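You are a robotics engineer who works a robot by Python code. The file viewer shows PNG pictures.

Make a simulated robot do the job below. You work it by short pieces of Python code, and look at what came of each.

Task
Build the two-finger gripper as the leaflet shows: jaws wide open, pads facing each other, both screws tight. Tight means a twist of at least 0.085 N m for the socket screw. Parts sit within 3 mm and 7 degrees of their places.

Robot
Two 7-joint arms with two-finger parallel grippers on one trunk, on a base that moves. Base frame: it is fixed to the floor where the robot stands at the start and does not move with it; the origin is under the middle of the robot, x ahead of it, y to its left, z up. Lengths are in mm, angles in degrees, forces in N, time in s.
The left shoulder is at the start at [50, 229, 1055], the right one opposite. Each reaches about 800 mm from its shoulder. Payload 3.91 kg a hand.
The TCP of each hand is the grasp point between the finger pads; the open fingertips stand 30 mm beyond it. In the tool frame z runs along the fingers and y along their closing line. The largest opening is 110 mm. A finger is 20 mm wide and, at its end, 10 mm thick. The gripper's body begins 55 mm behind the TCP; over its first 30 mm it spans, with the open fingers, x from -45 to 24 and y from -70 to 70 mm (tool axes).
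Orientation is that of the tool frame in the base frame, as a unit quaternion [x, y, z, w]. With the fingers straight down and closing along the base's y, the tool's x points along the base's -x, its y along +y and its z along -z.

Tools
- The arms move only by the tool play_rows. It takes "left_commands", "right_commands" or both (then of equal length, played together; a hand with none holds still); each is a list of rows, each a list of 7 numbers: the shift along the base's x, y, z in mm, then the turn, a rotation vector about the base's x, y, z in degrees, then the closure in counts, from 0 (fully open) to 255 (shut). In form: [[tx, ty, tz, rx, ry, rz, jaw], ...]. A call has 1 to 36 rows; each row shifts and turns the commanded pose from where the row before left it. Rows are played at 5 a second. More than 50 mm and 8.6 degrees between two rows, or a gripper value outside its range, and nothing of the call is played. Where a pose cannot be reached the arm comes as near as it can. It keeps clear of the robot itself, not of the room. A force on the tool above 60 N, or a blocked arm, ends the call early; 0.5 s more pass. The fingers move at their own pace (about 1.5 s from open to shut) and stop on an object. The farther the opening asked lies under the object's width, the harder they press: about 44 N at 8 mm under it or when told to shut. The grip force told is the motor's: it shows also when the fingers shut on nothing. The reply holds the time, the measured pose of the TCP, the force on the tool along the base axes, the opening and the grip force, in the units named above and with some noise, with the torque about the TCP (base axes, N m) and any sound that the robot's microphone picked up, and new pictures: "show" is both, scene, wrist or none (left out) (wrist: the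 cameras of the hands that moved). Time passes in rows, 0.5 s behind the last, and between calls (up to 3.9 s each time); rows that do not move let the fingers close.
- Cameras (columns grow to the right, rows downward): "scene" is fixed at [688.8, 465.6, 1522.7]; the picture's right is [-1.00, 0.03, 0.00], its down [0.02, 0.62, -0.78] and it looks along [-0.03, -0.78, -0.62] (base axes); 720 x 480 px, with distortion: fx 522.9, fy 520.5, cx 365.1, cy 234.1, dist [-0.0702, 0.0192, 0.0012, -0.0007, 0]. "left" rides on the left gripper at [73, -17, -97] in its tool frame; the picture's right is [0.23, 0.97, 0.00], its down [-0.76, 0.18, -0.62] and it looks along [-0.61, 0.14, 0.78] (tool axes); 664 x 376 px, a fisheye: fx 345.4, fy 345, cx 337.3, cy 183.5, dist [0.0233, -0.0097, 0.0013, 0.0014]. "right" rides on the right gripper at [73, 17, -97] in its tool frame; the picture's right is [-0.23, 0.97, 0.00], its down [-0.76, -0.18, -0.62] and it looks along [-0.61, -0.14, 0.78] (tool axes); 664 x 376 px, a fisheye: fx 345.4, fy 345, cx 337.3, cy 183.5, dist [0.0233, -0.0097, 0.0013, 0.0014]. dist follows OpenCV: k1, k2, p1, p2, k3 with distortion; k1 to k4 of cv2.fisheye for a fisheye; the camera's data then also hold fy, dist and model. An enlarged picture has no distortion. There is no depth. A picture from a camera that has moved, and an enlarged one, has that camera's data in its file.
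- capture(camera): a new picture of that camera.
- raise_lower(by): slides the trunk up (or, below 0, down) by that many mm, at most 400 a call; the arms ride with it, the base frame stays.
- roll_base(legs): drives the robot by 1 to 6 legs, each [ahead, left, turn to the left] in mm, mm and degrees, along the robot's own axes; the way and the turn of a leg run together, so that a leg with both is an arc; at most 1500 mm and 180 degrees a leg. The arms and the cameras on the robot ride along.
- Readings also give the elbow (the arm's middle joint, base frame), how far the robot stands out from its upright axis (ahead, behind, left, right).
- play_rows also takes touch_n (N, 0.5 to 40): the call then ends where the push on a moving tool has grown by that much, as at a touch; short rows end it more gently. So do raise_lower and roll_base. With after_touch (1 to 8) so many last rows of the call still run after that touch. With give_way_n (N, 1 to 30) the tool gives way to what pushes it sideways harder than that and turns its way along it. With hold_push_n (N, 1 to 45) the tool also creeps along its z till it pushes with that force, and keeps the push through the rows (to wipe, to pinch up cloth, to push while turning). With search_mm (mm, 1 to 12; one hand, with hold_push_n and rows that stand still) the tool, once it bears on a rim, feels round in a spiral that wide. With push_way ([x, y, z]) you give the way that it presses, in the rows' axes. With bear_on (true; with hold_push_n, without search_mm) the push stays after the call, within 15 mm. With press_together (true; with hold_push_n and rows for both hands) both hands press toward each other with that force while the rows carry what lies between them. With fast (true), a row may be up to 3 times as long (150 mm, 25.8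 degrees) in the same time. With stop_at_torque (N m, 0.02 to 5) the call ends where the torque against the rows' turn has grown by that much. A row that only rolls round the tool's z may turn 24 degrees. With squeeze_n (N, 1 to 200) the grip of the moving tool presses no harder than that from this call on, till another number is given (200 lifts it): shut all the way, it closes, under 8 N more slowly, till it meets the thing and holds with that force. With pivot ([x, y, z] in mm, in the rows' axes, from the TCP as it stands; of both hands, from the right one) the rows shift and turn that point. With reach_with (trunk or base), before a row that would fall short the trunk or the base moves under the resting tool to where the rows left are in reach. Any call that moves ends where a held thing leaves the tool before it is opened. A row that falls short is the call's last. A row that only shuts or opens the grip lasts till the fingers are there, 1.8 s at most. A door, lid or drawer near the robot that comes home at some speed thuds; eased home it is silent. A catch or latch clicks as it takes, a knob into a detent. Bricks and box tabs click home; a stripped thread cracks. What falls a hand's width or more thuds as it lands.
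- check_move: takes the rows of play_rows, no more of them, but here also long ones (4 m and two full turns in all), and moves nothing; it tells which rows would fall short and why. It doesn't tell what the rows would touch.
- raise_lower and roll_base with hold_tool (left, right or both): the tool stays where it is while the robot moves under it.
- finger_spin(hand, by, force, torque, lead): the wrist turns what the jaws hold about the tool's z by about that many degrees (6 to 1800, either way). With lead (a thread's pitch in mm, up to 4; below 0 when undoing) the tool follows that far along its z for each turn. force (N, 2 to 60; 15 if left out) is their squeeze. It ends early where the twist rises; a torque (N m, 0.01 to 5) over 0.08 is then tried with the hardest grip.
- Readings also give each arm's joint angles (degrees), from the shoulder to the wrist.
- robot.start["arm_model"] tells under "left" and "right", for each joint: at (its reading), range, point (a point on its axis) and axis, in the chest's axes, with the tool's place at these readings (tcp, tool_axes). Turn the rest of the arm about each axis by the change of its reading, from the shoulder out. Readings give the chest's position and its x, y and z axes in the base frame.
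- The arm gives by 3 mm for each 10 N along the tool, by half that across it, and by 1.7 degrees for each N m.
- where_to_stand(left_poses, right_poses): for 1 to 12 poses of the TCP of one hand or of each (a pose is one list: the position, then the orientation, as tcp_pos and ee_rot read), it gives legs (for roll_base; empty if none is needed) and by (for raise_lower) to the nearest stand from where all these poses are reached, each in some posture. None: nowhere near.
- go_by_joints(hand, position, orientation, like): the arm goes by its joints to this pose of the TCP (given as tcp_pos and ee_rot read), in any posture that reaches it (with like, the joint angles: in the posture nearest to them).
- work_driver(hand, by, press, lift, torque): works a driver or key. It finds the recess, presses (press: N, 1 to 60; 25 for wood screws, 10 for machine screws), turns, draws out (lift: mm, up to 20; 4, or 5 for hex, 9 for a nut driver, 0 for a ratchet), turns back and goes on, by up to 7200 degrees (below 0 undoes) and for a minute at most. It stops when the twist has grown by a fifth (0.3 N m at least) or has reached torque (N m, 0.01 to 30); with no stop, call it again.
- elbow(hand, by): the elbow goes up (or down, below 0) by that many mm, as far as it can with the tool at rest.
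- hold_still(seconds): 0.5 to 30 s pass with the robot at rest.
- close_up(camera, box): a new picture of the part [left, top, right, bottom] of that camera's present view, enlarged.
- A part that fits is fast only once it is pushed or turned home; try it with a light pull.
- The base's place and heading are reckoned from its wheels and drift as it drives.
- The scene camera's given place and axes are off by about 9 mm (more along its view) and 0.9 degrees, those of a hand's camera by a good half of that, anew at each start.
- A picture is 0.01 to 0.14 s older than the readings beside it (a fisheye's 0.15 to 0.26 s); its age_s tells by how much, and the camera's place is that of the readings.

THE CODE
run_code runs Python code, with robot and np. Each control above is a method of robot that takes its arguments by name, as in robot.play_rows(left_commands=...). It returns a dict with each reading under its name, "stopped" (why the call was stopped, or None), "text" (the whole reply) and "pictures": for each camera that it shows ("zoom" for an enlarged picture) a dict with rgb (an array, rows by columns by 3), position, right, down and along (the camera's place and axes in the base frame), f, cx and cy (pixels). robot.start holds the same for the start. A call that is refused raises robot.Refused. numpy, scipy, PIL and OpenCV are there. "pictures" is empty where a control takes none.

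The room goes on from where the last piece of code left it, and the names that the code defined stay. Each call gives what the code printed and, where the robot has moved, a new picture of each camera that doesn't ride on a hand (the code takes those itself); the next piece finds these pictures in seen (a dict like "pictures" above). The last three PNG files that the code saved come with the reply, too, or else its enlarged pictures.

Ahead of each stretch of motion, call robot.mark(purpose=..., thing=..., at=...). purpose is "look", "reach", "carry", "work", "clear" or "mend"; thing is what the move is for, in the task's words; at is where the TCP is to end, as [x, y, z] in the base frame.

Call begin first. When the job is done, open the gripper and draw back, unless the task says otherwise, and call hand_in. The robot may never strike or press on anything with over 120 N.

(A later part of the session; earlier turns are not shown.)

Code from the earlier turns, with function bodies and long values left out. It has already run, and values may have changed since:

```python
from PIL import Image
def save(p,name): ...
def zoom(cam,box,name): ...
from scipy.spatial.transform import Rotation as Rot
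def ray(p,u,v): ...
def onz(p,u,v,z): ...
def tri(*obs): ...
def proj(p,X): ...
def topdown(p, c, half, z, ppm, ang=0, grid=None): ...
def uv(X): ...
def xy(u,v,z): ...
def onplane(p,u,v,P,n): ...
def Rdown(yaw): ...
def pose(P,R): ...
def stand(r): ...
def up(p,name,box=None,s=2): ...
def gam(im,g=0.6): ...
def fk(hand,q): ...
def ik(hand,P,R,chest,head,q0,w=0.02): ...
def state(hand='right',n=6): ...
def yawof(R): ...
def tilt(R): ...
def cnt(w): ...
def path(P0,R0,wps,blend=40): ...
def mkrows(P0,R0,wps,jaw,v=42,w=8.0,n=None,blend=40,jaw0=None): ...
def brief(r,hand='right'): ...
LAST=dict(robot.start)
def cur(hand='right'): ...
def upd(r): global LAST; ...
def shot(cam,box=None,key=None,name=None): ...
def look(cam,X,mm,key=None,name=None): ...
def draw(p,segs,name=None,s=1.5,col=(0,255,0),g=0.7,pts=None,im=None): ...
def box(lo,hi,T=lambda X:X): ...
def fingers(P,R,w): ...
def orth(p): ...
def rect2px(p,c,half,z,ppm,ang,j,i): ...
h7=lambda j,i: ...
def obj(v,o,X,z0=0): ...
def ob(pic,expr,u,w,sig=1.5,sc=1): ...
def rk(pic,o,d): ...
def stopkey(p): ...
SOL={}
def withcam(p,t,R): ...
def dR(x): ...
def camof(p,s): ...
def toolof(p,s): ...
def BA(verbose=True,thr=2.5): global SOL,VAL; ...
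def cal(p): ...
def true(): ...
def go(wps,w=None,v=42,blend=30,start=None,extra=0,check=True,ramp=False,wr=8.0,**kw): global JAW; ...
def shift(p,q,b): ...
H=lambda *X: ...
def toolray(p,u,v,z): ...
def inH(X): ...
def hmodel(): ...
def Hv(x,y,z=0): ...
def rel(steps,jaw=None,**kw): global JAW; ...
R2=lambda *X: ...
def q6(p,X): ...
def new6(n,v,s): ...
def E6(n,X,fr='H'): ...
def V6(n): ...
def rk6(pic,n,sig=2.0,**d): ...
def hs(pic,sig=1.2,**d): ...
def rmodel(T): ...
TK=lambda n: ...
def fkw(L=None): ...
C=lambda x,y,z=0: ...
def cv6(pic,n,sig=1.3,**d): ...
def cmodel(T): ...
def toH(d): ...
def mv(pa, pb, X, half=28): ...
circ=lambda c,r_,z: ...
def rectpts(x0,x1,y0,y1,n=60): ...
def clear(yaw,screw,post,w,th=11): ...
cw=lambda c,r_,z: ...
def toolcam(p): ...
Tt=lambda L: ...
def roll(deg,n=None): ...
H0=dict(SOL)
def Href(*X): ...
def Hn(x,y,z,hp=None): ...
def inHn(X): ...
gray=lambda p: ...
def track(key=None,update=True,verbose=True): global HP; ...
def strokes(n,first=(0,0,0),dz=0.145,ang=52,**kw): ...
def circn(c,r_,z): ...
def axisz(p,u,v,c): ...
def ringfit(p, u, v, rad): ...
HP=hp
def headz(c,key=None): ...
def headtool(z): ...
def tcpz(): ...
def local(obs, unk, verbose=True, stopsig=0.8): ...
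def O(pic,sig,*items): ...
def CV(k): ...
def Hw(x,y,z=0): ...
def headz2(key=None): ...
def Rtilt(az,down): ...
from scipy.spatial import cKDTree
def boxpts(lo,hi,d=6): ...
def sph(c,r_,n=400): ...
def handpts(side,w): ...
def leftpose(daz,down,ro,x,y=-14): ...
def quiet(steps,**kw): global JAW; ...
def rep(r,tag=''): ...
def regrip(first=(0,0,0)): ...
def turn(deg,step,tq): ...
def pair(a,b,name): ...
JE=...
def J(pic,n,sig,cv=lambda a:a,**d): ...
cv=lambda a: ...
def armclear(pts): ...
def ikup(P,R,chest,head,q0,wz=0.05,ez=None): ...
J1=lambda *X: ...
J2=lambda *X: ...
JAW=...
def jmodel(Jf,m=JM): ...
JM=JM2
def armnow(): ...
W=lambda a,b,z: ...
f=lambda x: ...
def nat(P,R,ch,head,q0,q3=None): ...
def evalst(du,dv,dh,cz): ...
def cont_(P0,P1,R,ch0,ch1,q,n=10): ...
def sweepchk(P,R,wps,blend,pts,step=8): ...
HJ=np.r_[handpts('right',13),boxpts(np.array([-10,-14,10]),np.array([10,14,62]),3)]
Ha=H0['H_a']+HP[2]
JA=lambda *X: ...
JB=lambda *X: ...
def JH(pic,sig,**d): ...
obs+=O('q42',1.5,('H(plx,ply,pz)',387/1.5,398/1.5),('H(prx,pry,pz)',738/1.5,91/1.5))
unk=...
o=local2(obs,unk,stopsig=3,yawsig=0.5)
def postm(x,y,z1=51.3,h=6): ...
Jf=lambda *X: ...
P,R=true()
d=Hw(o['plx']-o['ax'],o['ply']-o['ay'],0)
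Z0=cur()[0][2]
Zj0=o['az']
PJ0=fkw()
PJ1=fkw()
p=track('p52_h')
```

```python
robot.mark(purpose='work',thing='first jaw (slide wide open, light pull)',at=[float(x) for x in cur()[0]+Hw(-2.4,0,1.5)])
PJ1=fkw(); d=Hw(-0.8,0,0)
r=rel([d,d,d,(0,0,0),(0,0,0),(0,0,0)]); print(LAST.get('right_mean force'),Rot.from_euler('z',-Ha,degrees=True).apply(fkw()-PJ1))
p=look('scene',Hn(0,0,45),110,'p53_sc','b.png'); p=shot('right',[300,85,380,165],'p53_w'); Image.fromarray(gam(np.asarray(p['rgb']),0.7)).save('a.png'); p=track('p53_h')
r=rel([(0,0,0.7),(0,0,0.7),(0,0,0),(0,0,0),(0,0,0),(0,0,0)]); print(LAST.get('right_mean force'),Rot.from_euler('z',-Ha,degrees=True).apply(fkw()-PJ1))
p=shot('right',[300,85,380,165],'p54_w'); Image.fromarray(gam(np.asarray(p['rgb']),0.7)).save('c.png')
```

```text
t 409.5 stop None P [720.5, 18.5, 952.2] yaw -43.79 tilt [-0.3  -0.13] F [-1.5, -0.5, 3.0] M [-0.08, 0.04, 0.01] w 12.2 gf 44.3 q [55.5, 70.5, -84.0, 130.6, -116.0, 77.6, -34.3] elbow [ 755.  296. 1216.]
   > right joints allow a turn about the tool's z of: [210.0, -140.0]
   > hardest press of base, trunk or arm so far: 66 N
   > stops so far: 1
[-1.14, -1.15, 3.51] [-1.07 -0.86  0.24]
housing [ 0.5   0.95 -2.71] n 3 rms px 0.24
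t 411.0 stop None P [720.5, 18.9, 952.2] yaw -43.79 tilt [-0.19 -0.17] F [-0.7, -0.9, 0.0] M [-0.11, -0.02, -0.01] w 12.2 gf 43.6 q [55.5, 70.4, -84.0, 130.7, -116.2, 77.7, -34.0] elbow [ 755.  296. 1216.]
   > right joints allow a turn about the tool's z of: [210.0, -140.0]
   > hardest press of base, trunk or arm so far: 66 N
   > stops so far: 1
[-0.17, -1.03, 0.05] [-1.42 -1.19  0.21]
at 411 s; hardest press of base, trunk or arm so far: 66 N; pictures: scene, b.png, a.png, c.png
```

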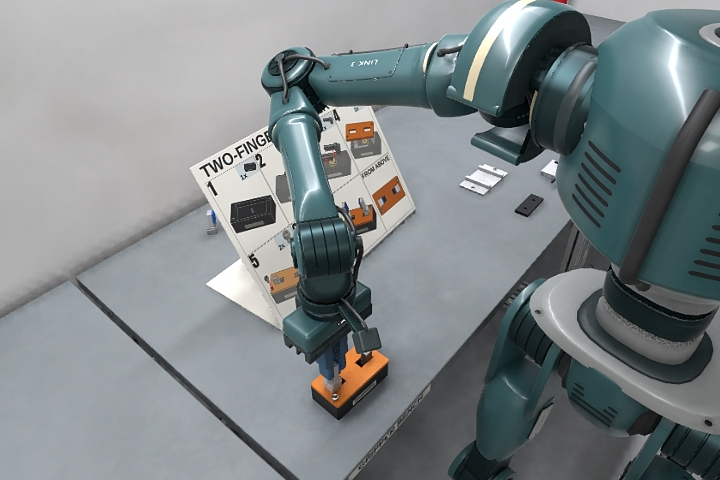

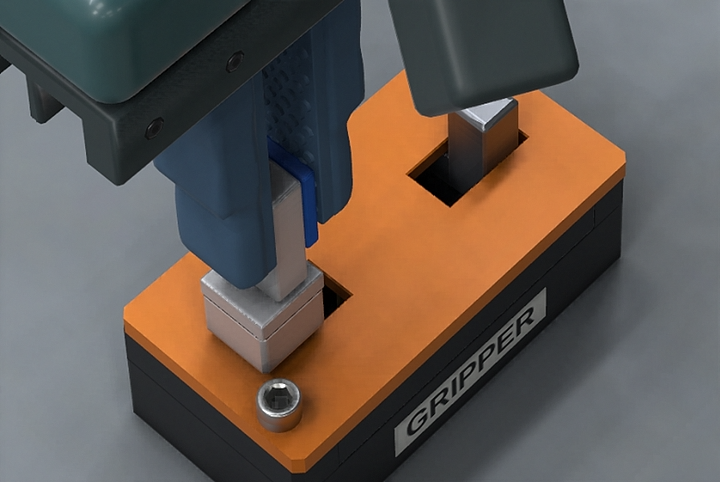

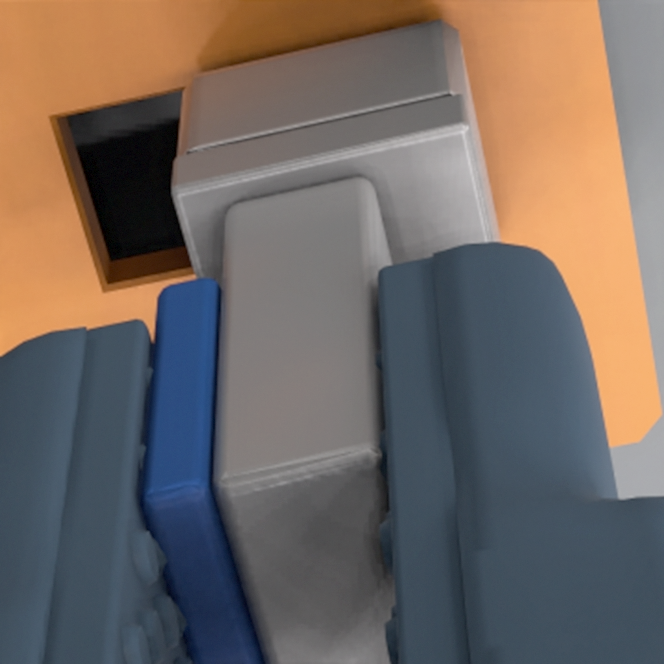

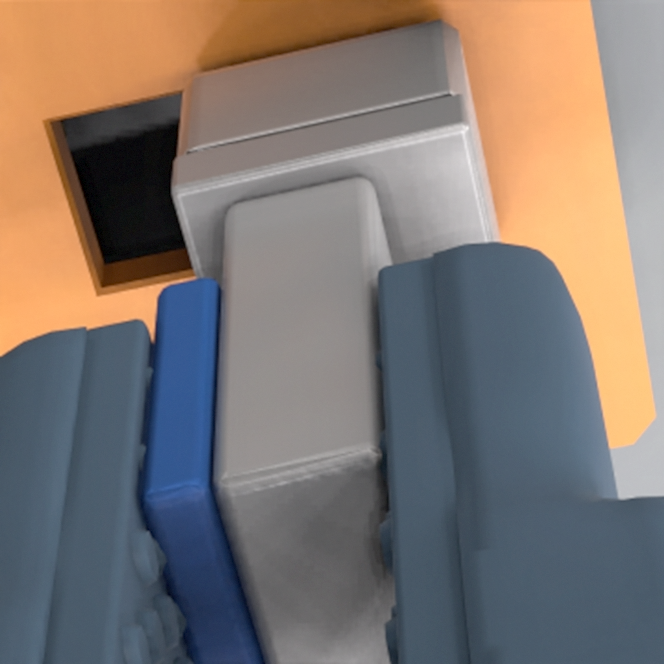

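```python
d=Hw(-0.6,0,0)
r=rel([d,d,(0,0,0),(0,0,0.7),(0,0,0.7),(0,0,0),(0,0,0),(0,0,0),(0,0,0)]); print(LAST.get('right_mean force'),Rot.from_euler('z',-Ha,degrees=True).apply(fkw()-PJ1))
p=shot('right',[300,85,380,165],'p55_w'); Image.fromarray(gam(np.asarray(p['rgb']),0.7)).save('a.png')
p=look('scene',Hn(0,0,45),110,'p55_sc','b.png');  p=track('p55_h',update=False)
```

```text
t 412.8 stop None P [722.1, 22.0, 952.9] yaw -43.79 tilt [-0.11  0.04] F [0.2, 0.3, -4.1] M [-0.03, -0.07, -0.02] w 12.2 gf 44.0 q [55.6, 70.4, -83.8, 130.5, -116.1, 77.7, -34.2] elbow [ 755.  296. 1216.]
   > right joints allow a turn about the tool's z of: [210.0, -140.0]
   > hardest press of base, trunk or arm so far: 66 N
   > stops so far: 1
[0.05, -0.15, -4.67] [-3.6  -0.25  0.89]
housing [-1.35  1.29 -2.45] n 3 rms px 0.57
at 413 s; hardest press of base, trunk or arm so far: 66 N; pictures: scene, a.png, b.png
```

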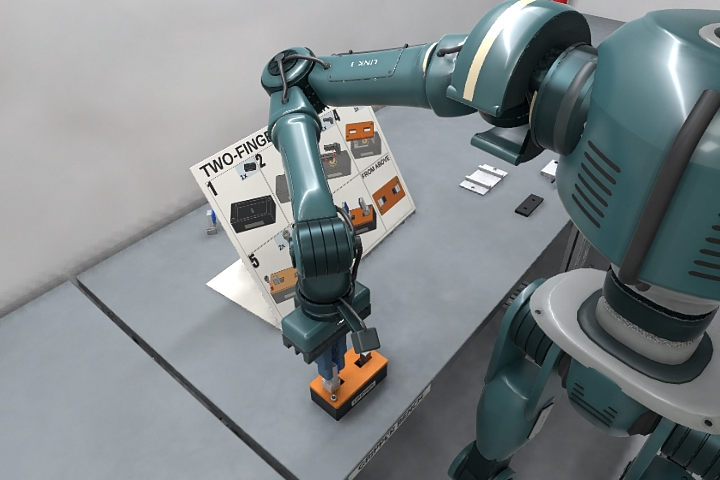

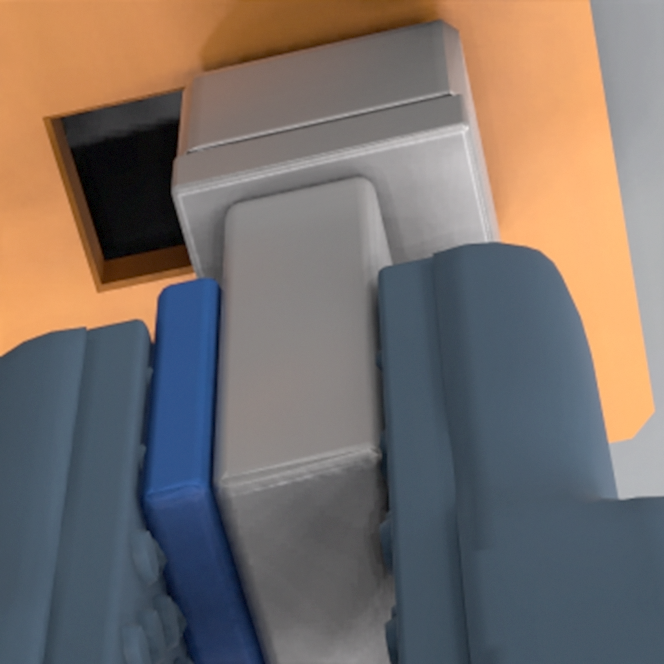

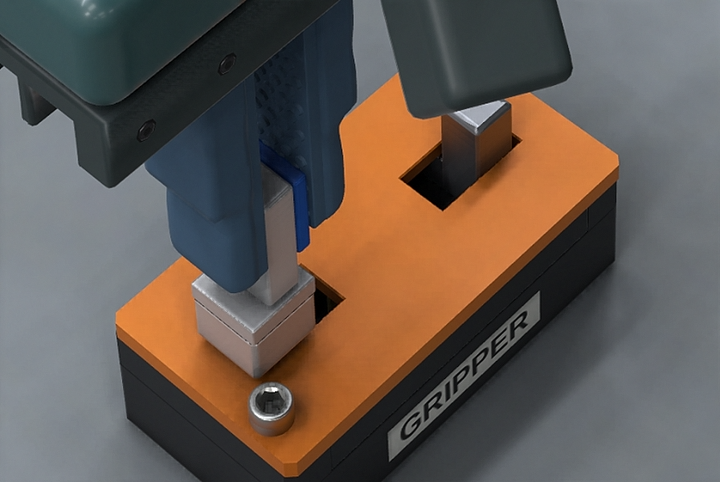

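```python
robot.mark(purpose='clear',thing='first jaw',at=[float(x) for x in cur()[0]+[0,0,60]])
r=rel([(0,0,-0.7),(0,0,-0.7),(0,0,0,0,0,0,cnt(30))])
OFF=np.array([1.0,1.0,0.4]); P=cur()[0]+OFF; R=cur()[1]; u0,v0,_=uv(P)
G2=JB(3.73,0,61); RG2=Rdown(JM['J2_a']+90); u2,v2,_=uv(G2); print(uv(G2))
HP30=handpts('right',30)
wps=[(xy(u0,v0,1045),R),(xy(770,490,1165),Rdown(-58)),(xy(900,462,1165),Rdown(-68)),(xy(u2,v2,1100),RG2),(G2+[0,0,30],RG2)]
S_=sweepchk(P,R,wps,70,HP30); print(S_.round(0))
rows=mkrows(P,R,wps,JAW,v=42,blend=70); print(len(rows)); print(robot.check_move(right_commands=rows)['text'])
for z in (0,): 
    q_,e,a_=cont_(G2+[0,0,30],G2,RG2,np.array(LAST['chest position']),np.array(LAST['chest position']),S_[-1,8:]); print(q_.round(0),armclear(a_))
```

```text
t 413.7 stop None P [722.2, 22.2, 953.1] yaw -43.79 tilt [-0.11  0.04] F [0.0, 0.3, -0.1] M [0.0, 0.01, -0.03] w 30.1 gf 0.2 q [55.6, 70.4, -83.8, 130.5, -116.1, 77.7, -34.2] elbow [ 755.  296. 1216.]
   > right joints allow a turn about the tool's z of: [210.0, -140.0]
   > hardest press of base, trunk or arm so far: 66 N
   > stops so far: 1
[993.86 343.77 911.29]
[[ 533.  489.  954.  167.  492.  141.    0. 1216.   56.   71.  -84.  130. -116.   78.  -34.]
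 [ 533.  489.  964.  172.  492.  143.    0. 1219.   57.   71.  -83.  131. -114.   79.  -34.]
 [ 533.  489.  974.  177.  492.  145.    0. 1223.   58.   72.  -82.  132. -113.   80.  -34.]
 [ 533.  489.  984.  182.  492.  147.    0. 1226.   59.   72.  -81.  133. -111.   81.  -34.]
 [ 533.  489.  995.  187.  492.  149.    0. 1230.   60.   73.  -80.  134. -109.   83.  -34.]
 [ 533.  489. 1008.  193.  492.  152.    0. 1234.   62.   73.  -79.  135. -107.   84.  -34.]
 [ 541.  489. 1038.  201.  483.  160.    0. 1246.   65.   75.  -76.  136. -102.   87.  -36.]
 [ 563.  489. 1059.  194.  462.  170.    0. 1259.   67.   79.  -74.  135.  -97.   89.  -39.]
 [ 592.  489. 1075.  177.  433.  180.    0. 1270.   69.   84.  -72.  133.  -93.   89.  -44.]
 [ 623.  489. 1090.  159.  403.  188.    0. 1278.   70.   88.  -71.  129.  -91.   90.  -49.]
 [ 653.  490. 1106.  141.  373.  194.    0. 1284.   72.   91.  -69.  125.  -88.   92.  -54.]
 [ 683.  490. 1121.  123.  343.  198.    0. 1288.   73.   92.  -68.  121.  -87.   94.  -59.]
 [ 713.  490. 1136.  105.  312.  201.    0. 1290.   74.   93.  -67.  116.  -86.   97.  -63.]
 [ 757.  488. 1154.   77.  269.  202.    0. 1292.   76.   94.  -65.  108.  -86.  100.  -69.]
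 [ 804.  482. 1164.   41.  221.  203.    0. 1292.   76.   94.  -64.   99.  -87.  102.  -74.]
 [ 830.  477. 1165.   25.  196.  203.    0. 1292.   76.   94.  -64.   94.  -88.  102.  -78.]
 [ 832.  477. 1165.   24.  193.  203.    0. 1292.   76.   94.  -64.   93.  -88.  102.  -78.]
 [ 835.  476. 1165.   23.  191.  203.    0. 1292.   76.   94.  -64.   93.  -88.  102.  -78.]
 [ 838.  475. 1165.   22.  188.  203.    0. 1292.   76.   94.  -64.   92.  -89.  102.  -79.]
 [ 840.  475. 1165.   22.  185.  203.    0. 1292.   76.   94.  -64.   91.  -89.  102.  -79.]
 [ 871.  466. 1163.   23.  155.  202.    0. 1292.   76.   94.  -64.   85.  -90.  102.  -83.]
 [ 910.  443. 1154.   48.  113.  200.    0. 1293.   75.   95.  -65.   78.  -91.  100.  -87.]
 [ 935.  418. 1141.   67.   87.  198.    0. 1295.   74.   97.  -68.   74.  -90.   97.  -89.]
 [ 939.  413. 1138.   70.   82.  197.    0. 1296.   74.   98.  -68.   73.  -90.   96.  -90.]
 [ 943.  407. 1135.   73.   78.  196.    0. 1296.   73.   98.  -69.   72.  -89.   95.  -90.]
 [ 947.  402. 1132.   76.   74.  195.    0. 1297.   73.   98.  -69.   72.  -89.   95.  -91.]
 [ 951.  397. 1129.   79.   69.  194.    0. 1297.   73.   99.  -70.   71.  -89.   94.  -91.]
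 [ 966.  379. 1118.   82.   55.  190.    0. 1299.   72.  100.  -72.   68.  -87.   92.  -93.]
 [ 987.  353. 1081.   77.   32.  173.    0. 1298.   70.  100.  -78.   63.  -83.   84.  -96.]
 [ 994.  344. 1030.   64.   25.  144.    0. 1293.   67.   98.  -87.   59.  -77.   75.  -98.]
 [ 994.  344. 1012.   64.   25.  133.    0. 1290.   66.   97.  -90.   58.  -75.   72.  -99.]
 [ 994.  344.  994.   64.   25.  122.    0. 1286.   65.   96.  -92.   57.  -72.   69.  -99.]
 [ 994.  344.  975.   64.   25.  111.    0. 1281.   64.   94.  -95.   55.  -69.   66. -101.]
 [ 994.  344.  957.   66.   25.  100.    0. 1276.   62.   92.  -97.   53.  -66.   63. -102.]
 [ 994.  344.  941.   71.   25.   90.    0. 1270.   60.   90.  -99.   51.  -63.   61. -103.]]
21
every row is in reach
[  56.   86. -102.   46.  -56.   57. -107.] 70.71711419941738
at 414 s; hardest press of base, trunk or arm so far: 66 N; pictures: scene
```

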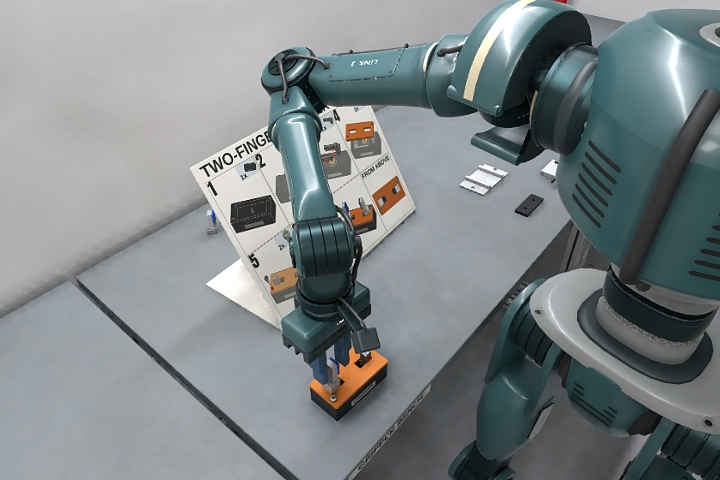

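```python
wps=[(xy(u0,v0,1045),R),(xy(770,512,1168),Rdown(-58)),(xy(910,492,1168),Rdown(-68)),(xy(u2,v2,1100),RG2),(G2+[0,0,32],RG2)]
S_=sweepchk(P,R,wps,70,HP30); print(S_[:,3:6].min(0).round(0),S_[:,6].max(),S_[:,13].max())
robot.mark(purpose='reach',thing='second jaw',at=[float(x) for x in G2])
r=go(wps,v=42,blend=70,start=(P,R),extra=2); ap=armnow()
p=shot('right',[280,55,400,175],'p56_w','a.png')
p=look('scene',JB(0,0,50),110,'p56_sc','b.png'); track('p56_h'); p=look('scene',Hn(0,0,45),115,'q56','c.png')
```

```text
[35. 25. 91.] 3.749074222292025e-05 104.03089344817647
t 418.6 stop None P [978.3, -389.5, 942.1] yaw -83.19 tilt [0. 0.] F [0.6, 0.0, 0.5] M [0.01, 0.0, 0.0] w 30.1 gf 0.0 q [52.1, 90.5, -90.2, 51.5, -63.8, 61.3, -103.0] elbow [ 764.  204. 1269.]
   > right joints allow a turn about the tool's z of: [270.0, -60.0]
   > hardest press of base, trunk or arm so far: 66 N
   > stops so far: 1
elbow [ 764.  204. 1269.] clear 90.1 wrist [ 995.  341. 1132.]
housing [-1.68  1.23 -2.71] n 3 rms px 0.77
at 419 s; hardest press of base, trunk or arm so far: 66 N; pictures: scene, a.png, b.png, c.png
```

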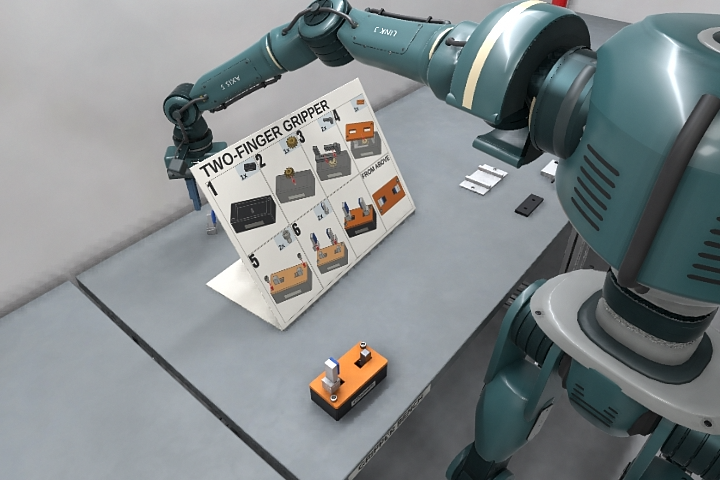

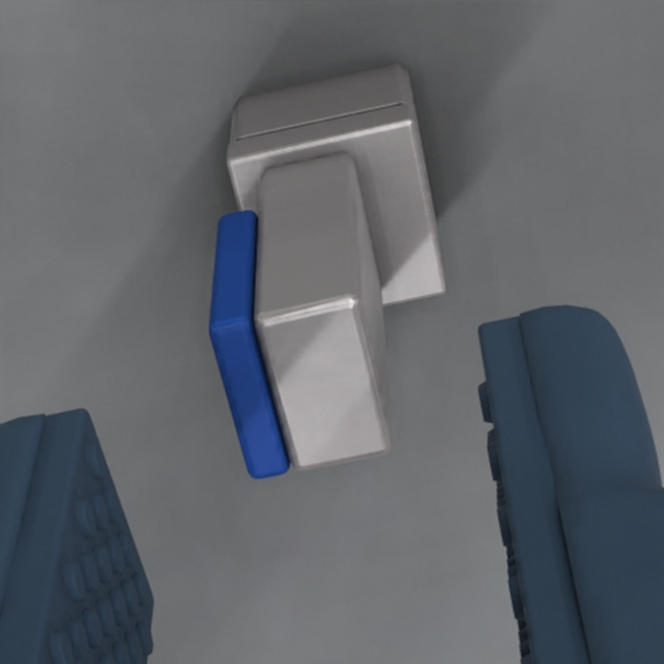

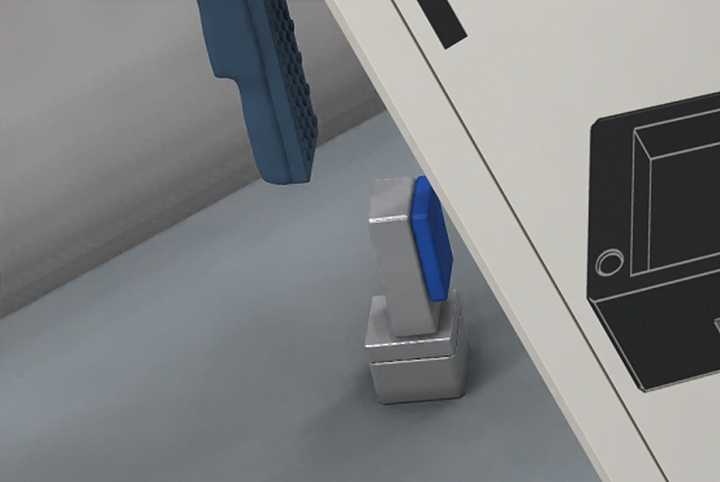

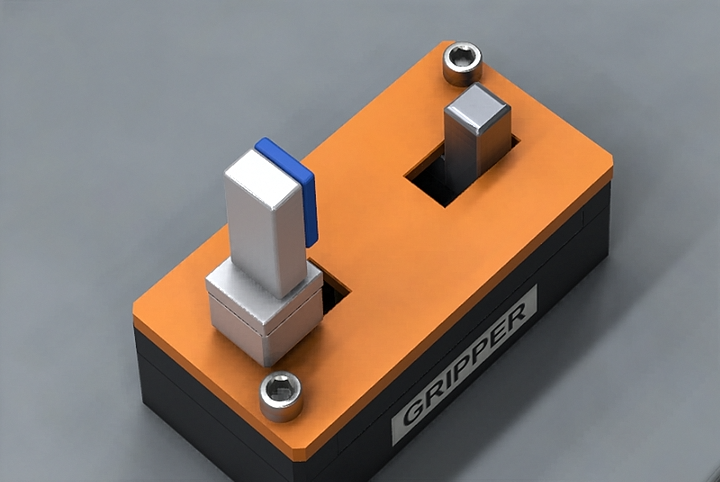

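```python
obs=J('p56_w','J2',2.5,h2=(226,160),h1=(415,118),h4=(445,292),t1=(359,294),t2=(253,316),t3=(292,470),t4=(392,450),p2=(208,324),p3=(250,480),q2=(219,214),b2=(234,100),b1=(407,60))
obs+=O('p56_sc',1.5,('F(1,1)',310,181))
o=local2(obs,{'J2_a':(JM['J2_a'],0.5)},stopsig=3,yawsig=0.4)
P,R=true(); print(P,yawof(R),tilt(R),P-cur()[0]); print('to grasp (tool)',R.inv().apply(G2-P)); OFF=P-cur()[0]
d=G2-P; dy=float(o['J2_a']+90-yawof(R)); print(dy)
assert np.linalg.norm(d[:2])<4 and abs(dy)<1.5
r=rel([(*(d*0.2),0,0,dy/2),(*(d*0.3),0,0,dy/2),d*0.3,d*0.2,(0,0,0)]); ap=armnow()
if r['stopped'] is None and 'leant' not in r['text']:
    r=rel([(0,0,0),(0,0,0),(0,0,0)],jaw=255)
    p=shot('right',[280,80,400,200],'p57_w','a.png')
    p=look('scene',JB(0,0,35),90,'p57_sc','b.png')
```

```text
rms 0.47 tool [-0.25  1.57  0.18  0.01 -0.05  0.22] [0.11 0.21 0.35] J2_a -173.61(0.37)
[ 978.05 -387.93  942.28] -82.96919609396527 [0.05 0.01] [-0.25  1.57  0.18]
to grasp (tool) [ 0.51 -0.36 30.98]
-0.637513231246956
t 419.8 stop None P [975.7, -388.2, 910.7] yaw -83.68 tilt [0.16 0.01] F [0.3, -0.2, -0.7] M [0.0, -0.01, -0.02] w 30.1 gf 0.0 q [48.6, 86.7, -92.3, 47.6, -58.8, 57.5, -105.1] elbow [ 763.  219. 1256.]
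   > right joints allow a turn about the tool's z of: [270.0, -60.0]
   > hardest press of base, trunk or arm so far: 66 N
   > stops so far: 1
elbow [ 763.  219. 1256.] clear 69.9 wrist [ 994.  342. 1102.]
t 420.9 stop None P [975.7, -388.2, 910.7] yaw -83.68 tilt [0.32 0.02] F [0.2, -0.7, -0.8] M [-0.03, 0.0, -0.03] w 11.9 gf 43.9 q [48.6, 86.7, -92.3, 47.6, -58.8, 57.5, -105.1] elbow [ 763.  219. 1256.]
   > right joints allow a turn about the tool's z of: [270.0, -60.0]
   > hardest press of base, trunk or arm so far: 66 N
   > stops so far: 1
at 421 s; hardest press of base, trunk or arm so far: 66 N; pictures: scene, a.png, b.png
```

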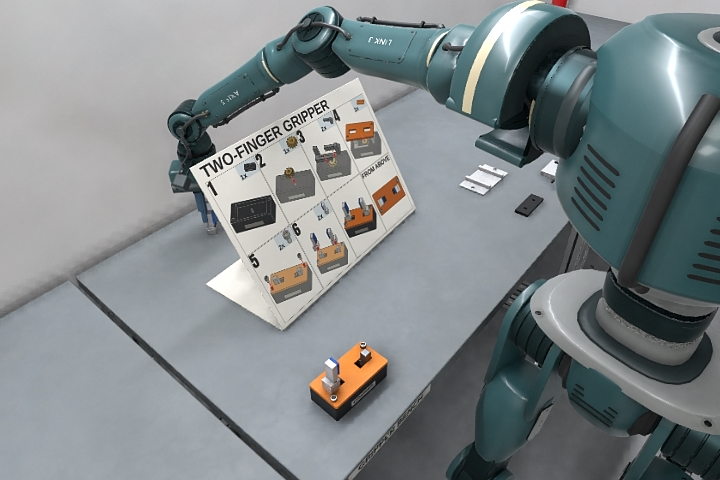

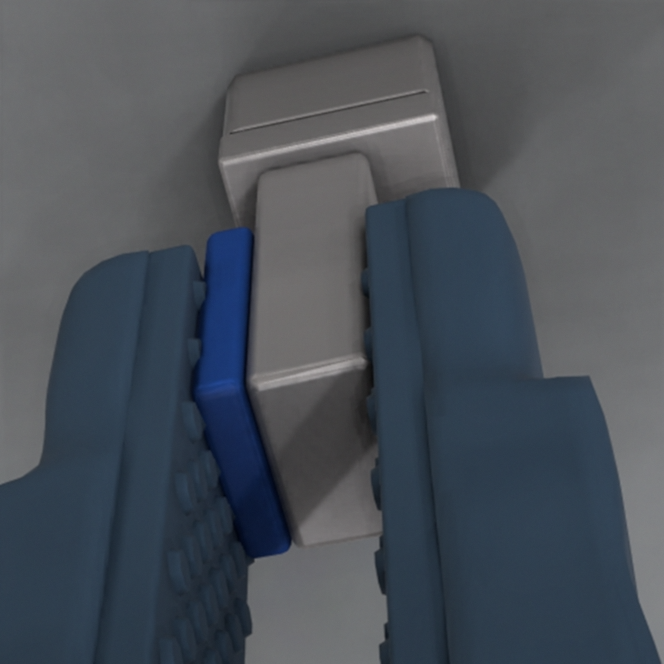

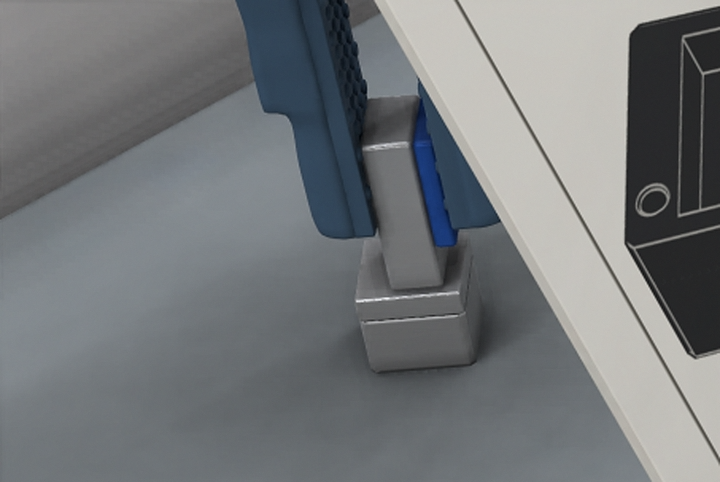

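```python
Ha=H0['H_a']+HP[2]; RPR=Rdown(Ha-90)
print('right post', inHn(onz(cal('q56'),478,108,850.3+51.3)))
HOVR=Hn(34.5-3.73,-1.0,51.3+8+61); uh,vh,zh_=uv(HOVR); print(uv(HOVR))
OFF=np.array([1.0,1.0,0.3]); P=cur()[0]+OFF; R=cur()[1]; u0,v0,_=uv(P)
wps=[(xy(u0,v0,1070),R),(xy(925,505,1165),Rdown(-100)),(xy(770,520,1150),Rdown(-140)),(xy(575,vh+2,1010),Rdown(-215)),(xy(uh,vh,zh_+12),RPR),(HOVR,RPR)]
S_=sweepchk(P,R,wps,70,HJ); print(S_.round(0))
M1=cKDTree(np.array([Hn(*x) for x in boxpts(np.array([-45,-10,36]),np.array([-25,10,89]),3)]))
print('to jaw 1',min(M1.query(p_+r_.apply(HJ))[0].min() for p_,r_ in path(P,R,wps,70)[::3]))
rows=mkrows(P,R,wps,JAW,v=36,blend=70); print(len(rows)); print(robot.check_move(right_commands=rows+[[0,0,-22,0,0,0,255]])['text'])
```

```text
right post [33.56 -1.83 51.31]
[529.23 425.4  970.59]
[[ 993.  343.  911.   83.   26.   70.    0. 1255.   48.   87.  -93.   48.  -58.   57. -105.]
 [ 993.  343.  929.   77.   26.   82.    0. 1265.   50.   90.  -91.   51.  -62.   59. -103.]
 [ 993.  343.  948.   68.   26.   93.    0. 1273.   52.   92.  -89.   53.  -64.   61. -101.]
 [ 993.  343.  966.   64.   26.  105.    0. 1280.   53.   94.  -87.   55.  -67.   64. -100.]
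 [ 993.  343.  984.   63.   26.  117.    0. 1287.   54.   96.  -85.   57.  -69.   66.  -99.]
 [ 993.  344. 1007.   63.   26.  132.    0. 1293.   55.   98.  -82.   59.  -72.   70.  -98.]
 [ 988.  356. 1058.   68.   31.  162.    0. 1301.   58.  100.  -74.   62.  -78.   79.  -93.]
 [ 974.  389. 1096.   70.   44.  180.    0. 1298.   60.   98.  -65.   65.  -85.   87.  -84.]
 [ 966.  408. 1108.   72.   52.  183.    0. 1293.   62.   96.  -62.   65.  -87.   90.  -80.]
 [ 962.  417. 1114.   73.   55.  183.    0. 1291.   62.   94.  -61.   66.  -89.   92.  -77.]
 [ 958.  427. 1119.   75.   59.  184.    0. 1288.   63.   93.  -60.   66.  -90.   94.  -75.]
 [ 954.  437. 1125.   78.   63.  184.    0. 1285.   64.   92.  -58.   66.  -92.   96.  -73.]
 [ 949.  447. 1131.   81.   67.  184.    0. 1283.   65.   90.  -57.   66.  -93.   97.  -71.]
 [ 925.  483. 1151.   73.   89.  183.    0. 1275.   69.   85.  -54.   67.  -97.  103.  -59.]
 [ 883.  507. 1159.   53.  130.  183.    0. 1274.   69.   85.  -54.   76.  -96.  105.  -39.]
 [ 854.  512. 1158.   49.  159.  185.    0. 1276.   69.   86.  -54.   83.  -93.  104.  -26.]
 [ 851.  512. 1158.   50.  163.  185.    0. 1276.   68.   86.  -54.   84.  -93.  104.  -24.]
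 [ 847.  513. 1157.   50.  166.  185.    0. 1276.   68.   86.  -54.   84.  -93.  104.  -23.]
 [ 844.  513. 1157.   51.  170.  186.    0. 1277.   68.   86.  -54.   85.  -93.  104.  -21.]
 [ 841.  513. 1157.   52.  173.  186.    0. 1277.   68.   87.  -54.   86.  -92.  104.  -20.]
 [ 804.  515. 1151.   56.  213.  188.    0. 1279.   67.   88.  -55.   94.  -90.  102.   -2.]
 [ 752.  508. 1133.   66.  259.  193.    0. 1283.   65.   91.  -57.  106.  -88.   97.   23.]
 [ 711.  492. 1107.   79.  280.  199.    0. 1289.   62.   94.  -60.  116.  -87.   91.   46.]
 [ 685.  480. 1089.   84.  295.  203.    0. 1292.   61.   95.  -62.  123.  -89.   87.   60.]
 [ 660.  468. 1071.   93.  314.  204.    0. 1293.   59.   96.  -65.  128.  -91.   84.   75.]
 [ 634.  456. 1053.   92.  336.  203.    0. 1292.   57.   96.  -67.  133.  -94.   81.   91.]
 [ 609.  444. 1034.  103.  361.  199.    0. 1288.   55.   94.  -69.  138.  -99.   78.  107.]
 [ 587.  434. 1019.  118.  385.  191.    1. 1280.   57.   92.  -76.  141. -104.   77.  120.]
 [ 571.  429. 1008.  129.  404.  185.    8. 1275.  122.   89. -144.  141. -106.   76.  129.]
 [ 554.  426.  998.  140.  423.  195.   13. 1288.  117.   83. -144.  141. -108.   71.  139.]
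 [ 550.  426.  995.  143.  428.  198.   14. 1291.  116.   81. -144.  141. -109.   70.  141.]
 [ 546.  426.  993.  145.  433.  200.   15. 1294.  115.   79. -144.  141. -109.   69.  143.]
 [ 542.  426.  990.  147.  437.  202.   15. 1296.  114.   78. -144.  141. -110.   68.  146.]
 [ 538.  426.  988.  150.  441.  204.   16. 1298.  113.   76. -144.  141. -110.   67.  149.]
 [ 533.  426.  985.  152.  445.  205.   16. 1300.  112.   74. -144.  141. -111.   66.  151.]
 [ 531.  425.  982.  153.  448.  206.   16. 1301.  111.   73. -144.  141. -112.   65.  153.]
 [ 529.  425.  978.  152.  449.  205.   15. 1300.  110.   73. -144.  141. -113.   64.  154.]
 [ 529.  425.  976.  151.  449.  205.   14. 1299.  110.   72. -144.  141. -114.   64.  155.]
 [ 529.  425.  975.  151.  449.  204.   13. 1299.  109.   72. -144.  141. -114.   64.  155.]
 [ 529.  425.  973.  150.  449.  204.   13. 1298.  109.   72. -144.  141. -114.   64.  155.]
 [ 529.  425.  972.  149.  449.  203.   12. 1298.  109.   72. -144.  141. -115.   64.  155.]
 [ 529.  425.  971.  149.  449.  203.   11. 1297.  109.   72. -144.  141. -115.   64.  156.]
 [ 529.  425.  971.  148.  449.  203.   11. 1297.  108.   72. -144.  141. -115.   64.  156.]]
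to jaw 1 38.31810872437488
28
right hand would fall short: row 26 (row 26: joint 4 at its end (1 is at the shoulder); short by 9.0 mm and 2.0 degrees; another posture of the arm reaches the last pose; with reach_with the robot looks for a place from which the rows are in reach)
at 421 s; hardest press of base, trunk or arm so far: 66 N; pictures: scene
```

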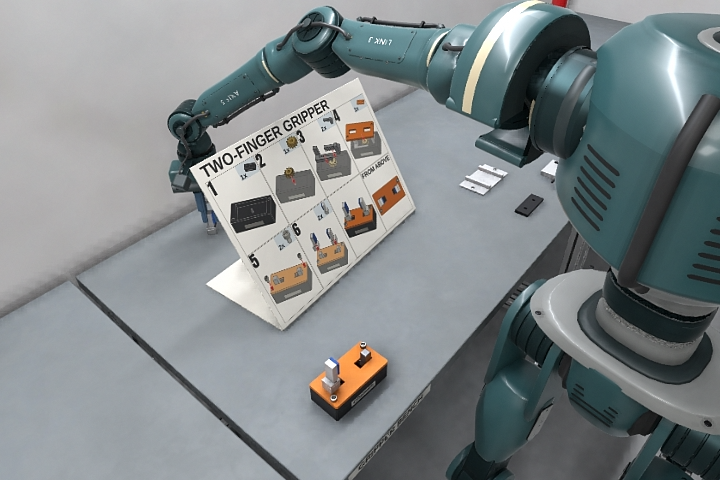

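```python
wps=[(xy(u0,v0,1070),R),(xy(925,505,1165),Rdown(-100)),(xy(770,520,1150),Rdown(-145)),(xy(uh+72,vh+22,1005),RPR)]
S_=sweepchk(P,R,wps,70,HJ); print(S_[:,3:6].min(0).round(0),S_[:,6].max(),S_[-1].round(0))
assert S_[:,3].min()>40 and S_[:,6].max()<1
robot.mark(purpose='carry',thing='second jaw',at=[float(x) for x in Hn(30.8,-1,100)])
r=go(wps,v=36,blend=70,start=(P,R),extra=1); ap=armnow()
assert r['stopped'] is None and LAST['right_gripper_width']>10
HEAD=LAST['robot x, y, heading'][2]
d_=Rot.from_euler('z',-HEAD,degrees=True).apply(HOVR-(cur()[0]+OFF)); print(d_)
p=shot('right',None,'p58_f','a.png')
```

```text
[50. 26. 70.] 7.192299640076812e-05 [ 601.  447. 1005.  103.  377.  186.    0. 1275.   52.   91.  -72.  136. -105.   75.  131.]
t 427.4 stop None P [748.3, -54.6, 1006.3] yaw 136.46 tilt [0.08 0.21] F [0.0, -0.5, 0.5] M [0.02, 0.01, 0.01] w 11.9 gf 44.2 q [44.0, 91.5, -64.6, 136.4, -104.6, 74.9, 130.3] elbow [ 767.  204. 1278.]
   > right joints allow a turn about the tool's z of: [40.0, -300.0]
   > hardest press of base, trunk or arm so far: 66 N
   > stops so far: 1
elbow [ 767.  204. 1278.] clear 188.6 wrist [ 604.  445. 1196.]
[-34.34  69.12 -36.01]
at 427 s; hardest press of base, trunk or arm so far: 66 N; pictures: scene, a.png
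```

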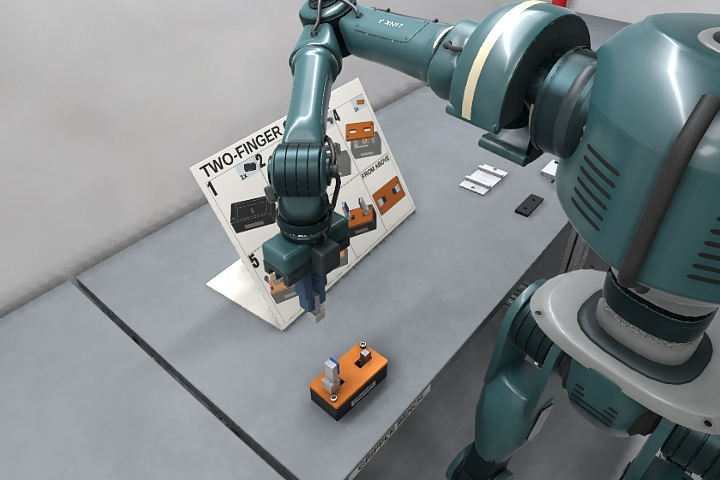

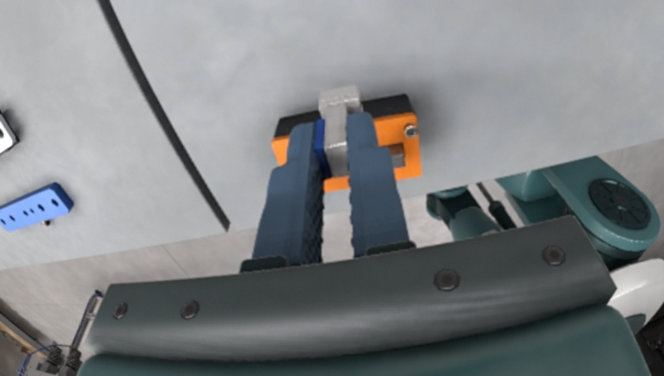

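```python
r=upd(robot.roll_base(legs=[[float(d_[0]),float(d_[1]),0.0]])); brief(r); print(LAST['robot x, y, heading'],uv(LAST['chest position']))
assert r['stopped'] is None
P=cur()[0]+OFF; print(inHn(P))
r=go([(HOVR+[0,0,2],RPR)],v=14,start=(P,cur()[1]),extra=2)
p=shot('right',[300,70,380,150],'p59_w2'); Image.fromarray(gam(np.asarray(p['rgb']),0.7)).save('a.png')
p=shot('right',[190,20,430,260],'p59_w3'); Image.fromarray(gam(np.asarray(p['rgb']),0.7)).save('b.png')
p=look('scene',Hn(32,0,62),75,'p59_sc','c.png')
```

```text
t 428.9 stop None P [678.5, -23.8, 1005.9] yaw 136.46 tilt [0.08 0.21] F [-0.7, 0.1, -0.6] M [0.0, -0.02, -0.02] w 11.9 gf 43.8 q [44.0, 91.5, -64.6, 136.4, -104.6, 74.9, 130.4] elbow [ 689.  182. 1277.]
   > hardest press of base, trunk or arm so far: 66 N
   > stops so far: 1
[251.3, 66.9, 39.6] [ 148.18  210.95 1278.6 ]
[ 30.31  -0.23 155.91]
t 430.4 stop None P [679.1, -21.6, 970.9] yaw 135.84 tilt [0.13 0.32] F [0.1, -0.2, 0.6] M [0.01, 0.01, -0.02] w 11.9 gf 44.0 q [40.3, 88.8, -67.7, 133.8, -110.5, 71.0, 132.0] elbow [ 693.  191. 1266.]
   > right joints allow a turn about the tool's z of: [40.0, -300.0]
   > hardest press of base, trunk or arm so far: 66 N
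   > stops so far: 1
at 430 s; hardest press of base, trunk or arm so far: 66 N; pictures: scene, a.png, b.png, c.png
```

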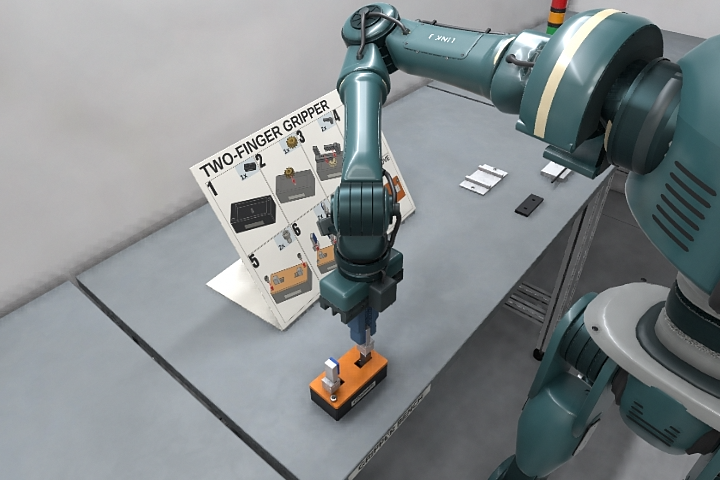

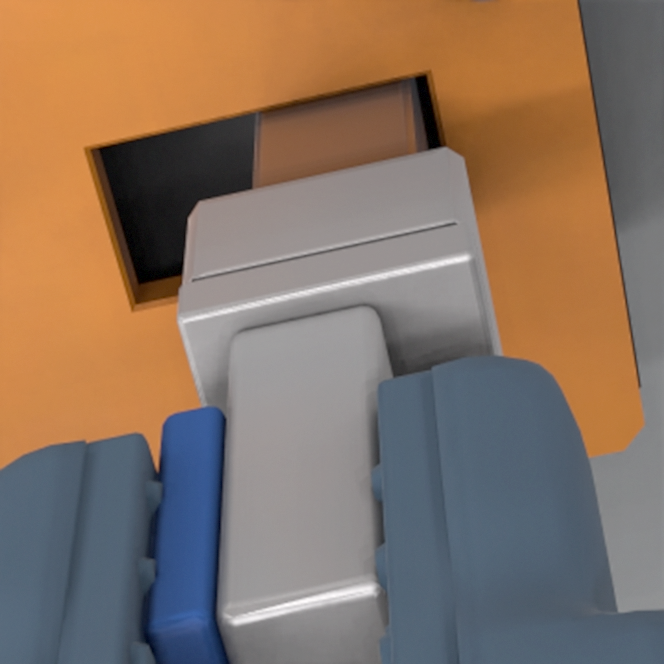

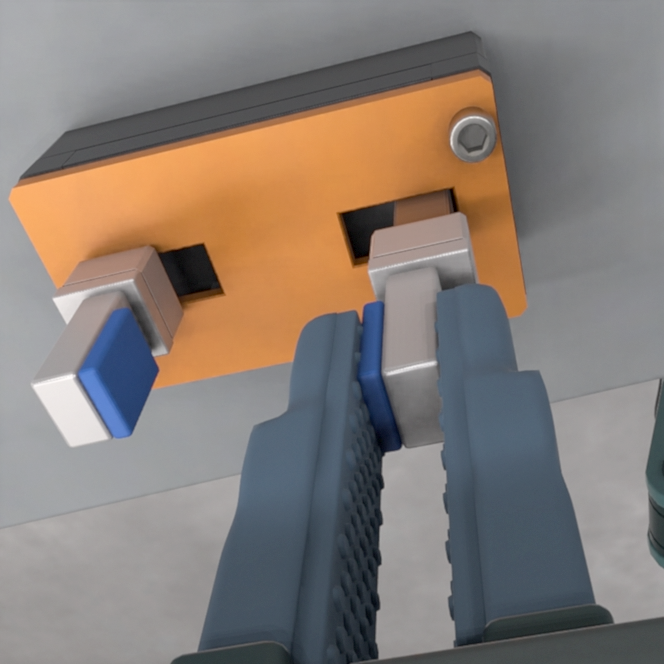

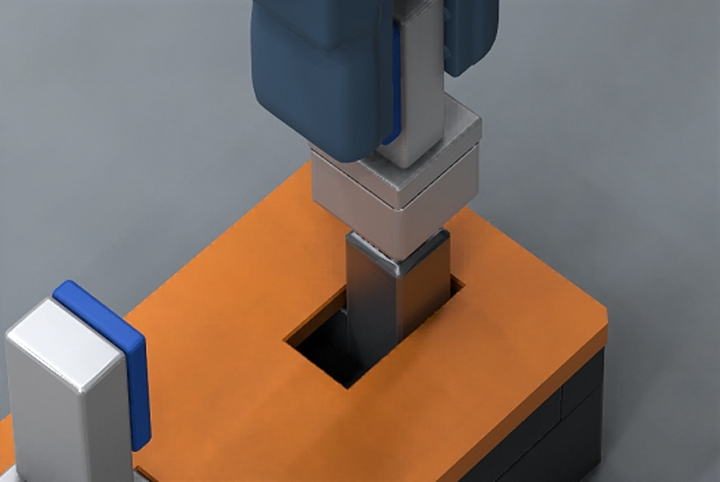

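```python
def JH1(pic,sig,**d): return [(pic,'H(*q6((bx,by,bz,bA,bB,bC),%s))'%JE[k],*a,sig) for k,a in d.items()]
track('p59_h')
obs=JH('p59_w2',3,b2=(189,203),b1=(460,144),h2=(177,319),h1=(476,252),t2=(218,614),t1=(385,579),p2=(145,624),q2=(164,417))
obs+=JH('p59_w3',1.5,t3=(404,448),p3=(385,453),t2=(384,371),p2=(359,375))
obs+=JH('p59_sc',1.5,h3=(398,193),h4=(483,117),b3=(399,263),b4=(480,193),b2=(311,200))
obs+=JH1('p59_w3',1.5,t4=(31,382),t3=(76,373),t1=(71,448),t2=(112,439),p3=(93,369),p2=(129,436),h4=(53,297),h3=(135,276),h2=(170,353),b3=(153,244),b4=(80,261))
obs+=JH1('q56',1.2,t1=(272,208),t2=(301,183),t4=(223,174),t3=(253,149),h1=(265,321),h2=(323,272),h4=(205,279),b1=(268,371))
obs+=O('p59_w2',2,(CV('RiB'),84,147),(CV('RoB'),431,69),(CV('RiF'),132,310))
obs+=O('p59_w3',1.5,(CV('cRF2'),527,307),(CV('cRF'),520,317),(CV('cLB2'),14,188),(CV('cLB'),9,199),(CV('LiB'),203,243),(CV('LiF'),223,293))
obs+=O('p59_sc',1.2,(CV('RiF'),347,388),(CV('RiB'),283,341),(CV('RoF'),466,285))
obs+=O('q56',1.2,('H(prx,pry,pz)',478,108))
obs+=O('p59_w2',3,('H(prx-5.9,pry+5.9,z1_)',256,113),('H(prx-5.9,pry+5.9,z2_)',252,188),('H(prx+5.7,pry+5.7,z3_)',416,78),('H(prx+5.7,pry+5.7,z4_)',425,150))
unk={'cx_':(-0.4,.5),'cy_':(-0.8,.5),'ca_':(0,0.3),'prx':(34,1),'pry':(-1,1),'pz':(51.3,.3),'ax':(34.5,3),'ay':(0,3),'az':(60,3),'aA':(180,1),'aB':(0,1),'aC':(0,1),'bx':(-35.5,3),'by':(0,3),'bz':(39,3),'bA':(0,2),'bB':(0,2),'bC':(0,2),'z1_':(36,5),'z2_':(46,5),'z3_':(36,5),'z4_':(46,5)}
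o=local2(obs,unk,stopsig=4,yawsig=0.6)
Jf=lambda *X:Hn(*q6([o[k] for k in ('ax','ay','az','aA','aB','aC')],X))
for k,n in [('p59_w2','a.png'),('p59_sc','b.png')]:
    im=draw(cal(k),jmodel(Jf,JM)[:6],None,s=1.5); draw(cal(k),postm(o['prx'],o['pry'],o['pz']),n,s=1.5,col=(255,0,0),im=im)
Ha=H0['H_a']+HP[2]; P,R=true(); print(inHn(P),yawof(R)-Ha-270,tilt(R),P-cur()[0])
```

```text
housing [-1.84  1.07 -2.77] n 3 rms px 1.23
rms 1.08 tool [ 0.09 -1.56 -0.12  0.05  0.06  0.19] [0.16 0.23 0.31] cx_ -0.49(0.12), cy_ -0.71(0.14), ca_ -0.21(0.19), prx 34.47(0.23), pry -1.10(0.37), pz 50.99(0.33), ax 34.45(0.14), ay -0.25(0.14), az 59.02(0.21), aA 180.15(0.37), aB -0.26(0.19), aC 0.13(0.22), bx -35.64(0.18), by -0.23(0.20), bz 39.42(0.22), bA 0.45(0.40), bB -0.31(0.26), bC -0.16(0.26), z1_ 34.17(1.16), z2_ 48.09(1.07), z3_ 33.40(1.21), z4_ 47.11(1.11)
  off q56 H(*q6((bx,by,bz,bA,bB,bC),(-jb,-jb,jh))) [-0.34  4.39]
  off p59_w2 H(prx+5.7,pry+5.7,z4_) [-9.99  0.34]
[ 30.94   0.   120.49] -0.01835628270862344 [0.07 0.37] [ 0.09 -1.56 -0.12]
at 430 s; hardest press of base, trunk or arm so far: 66 N; pictures: a.png, b.png
```

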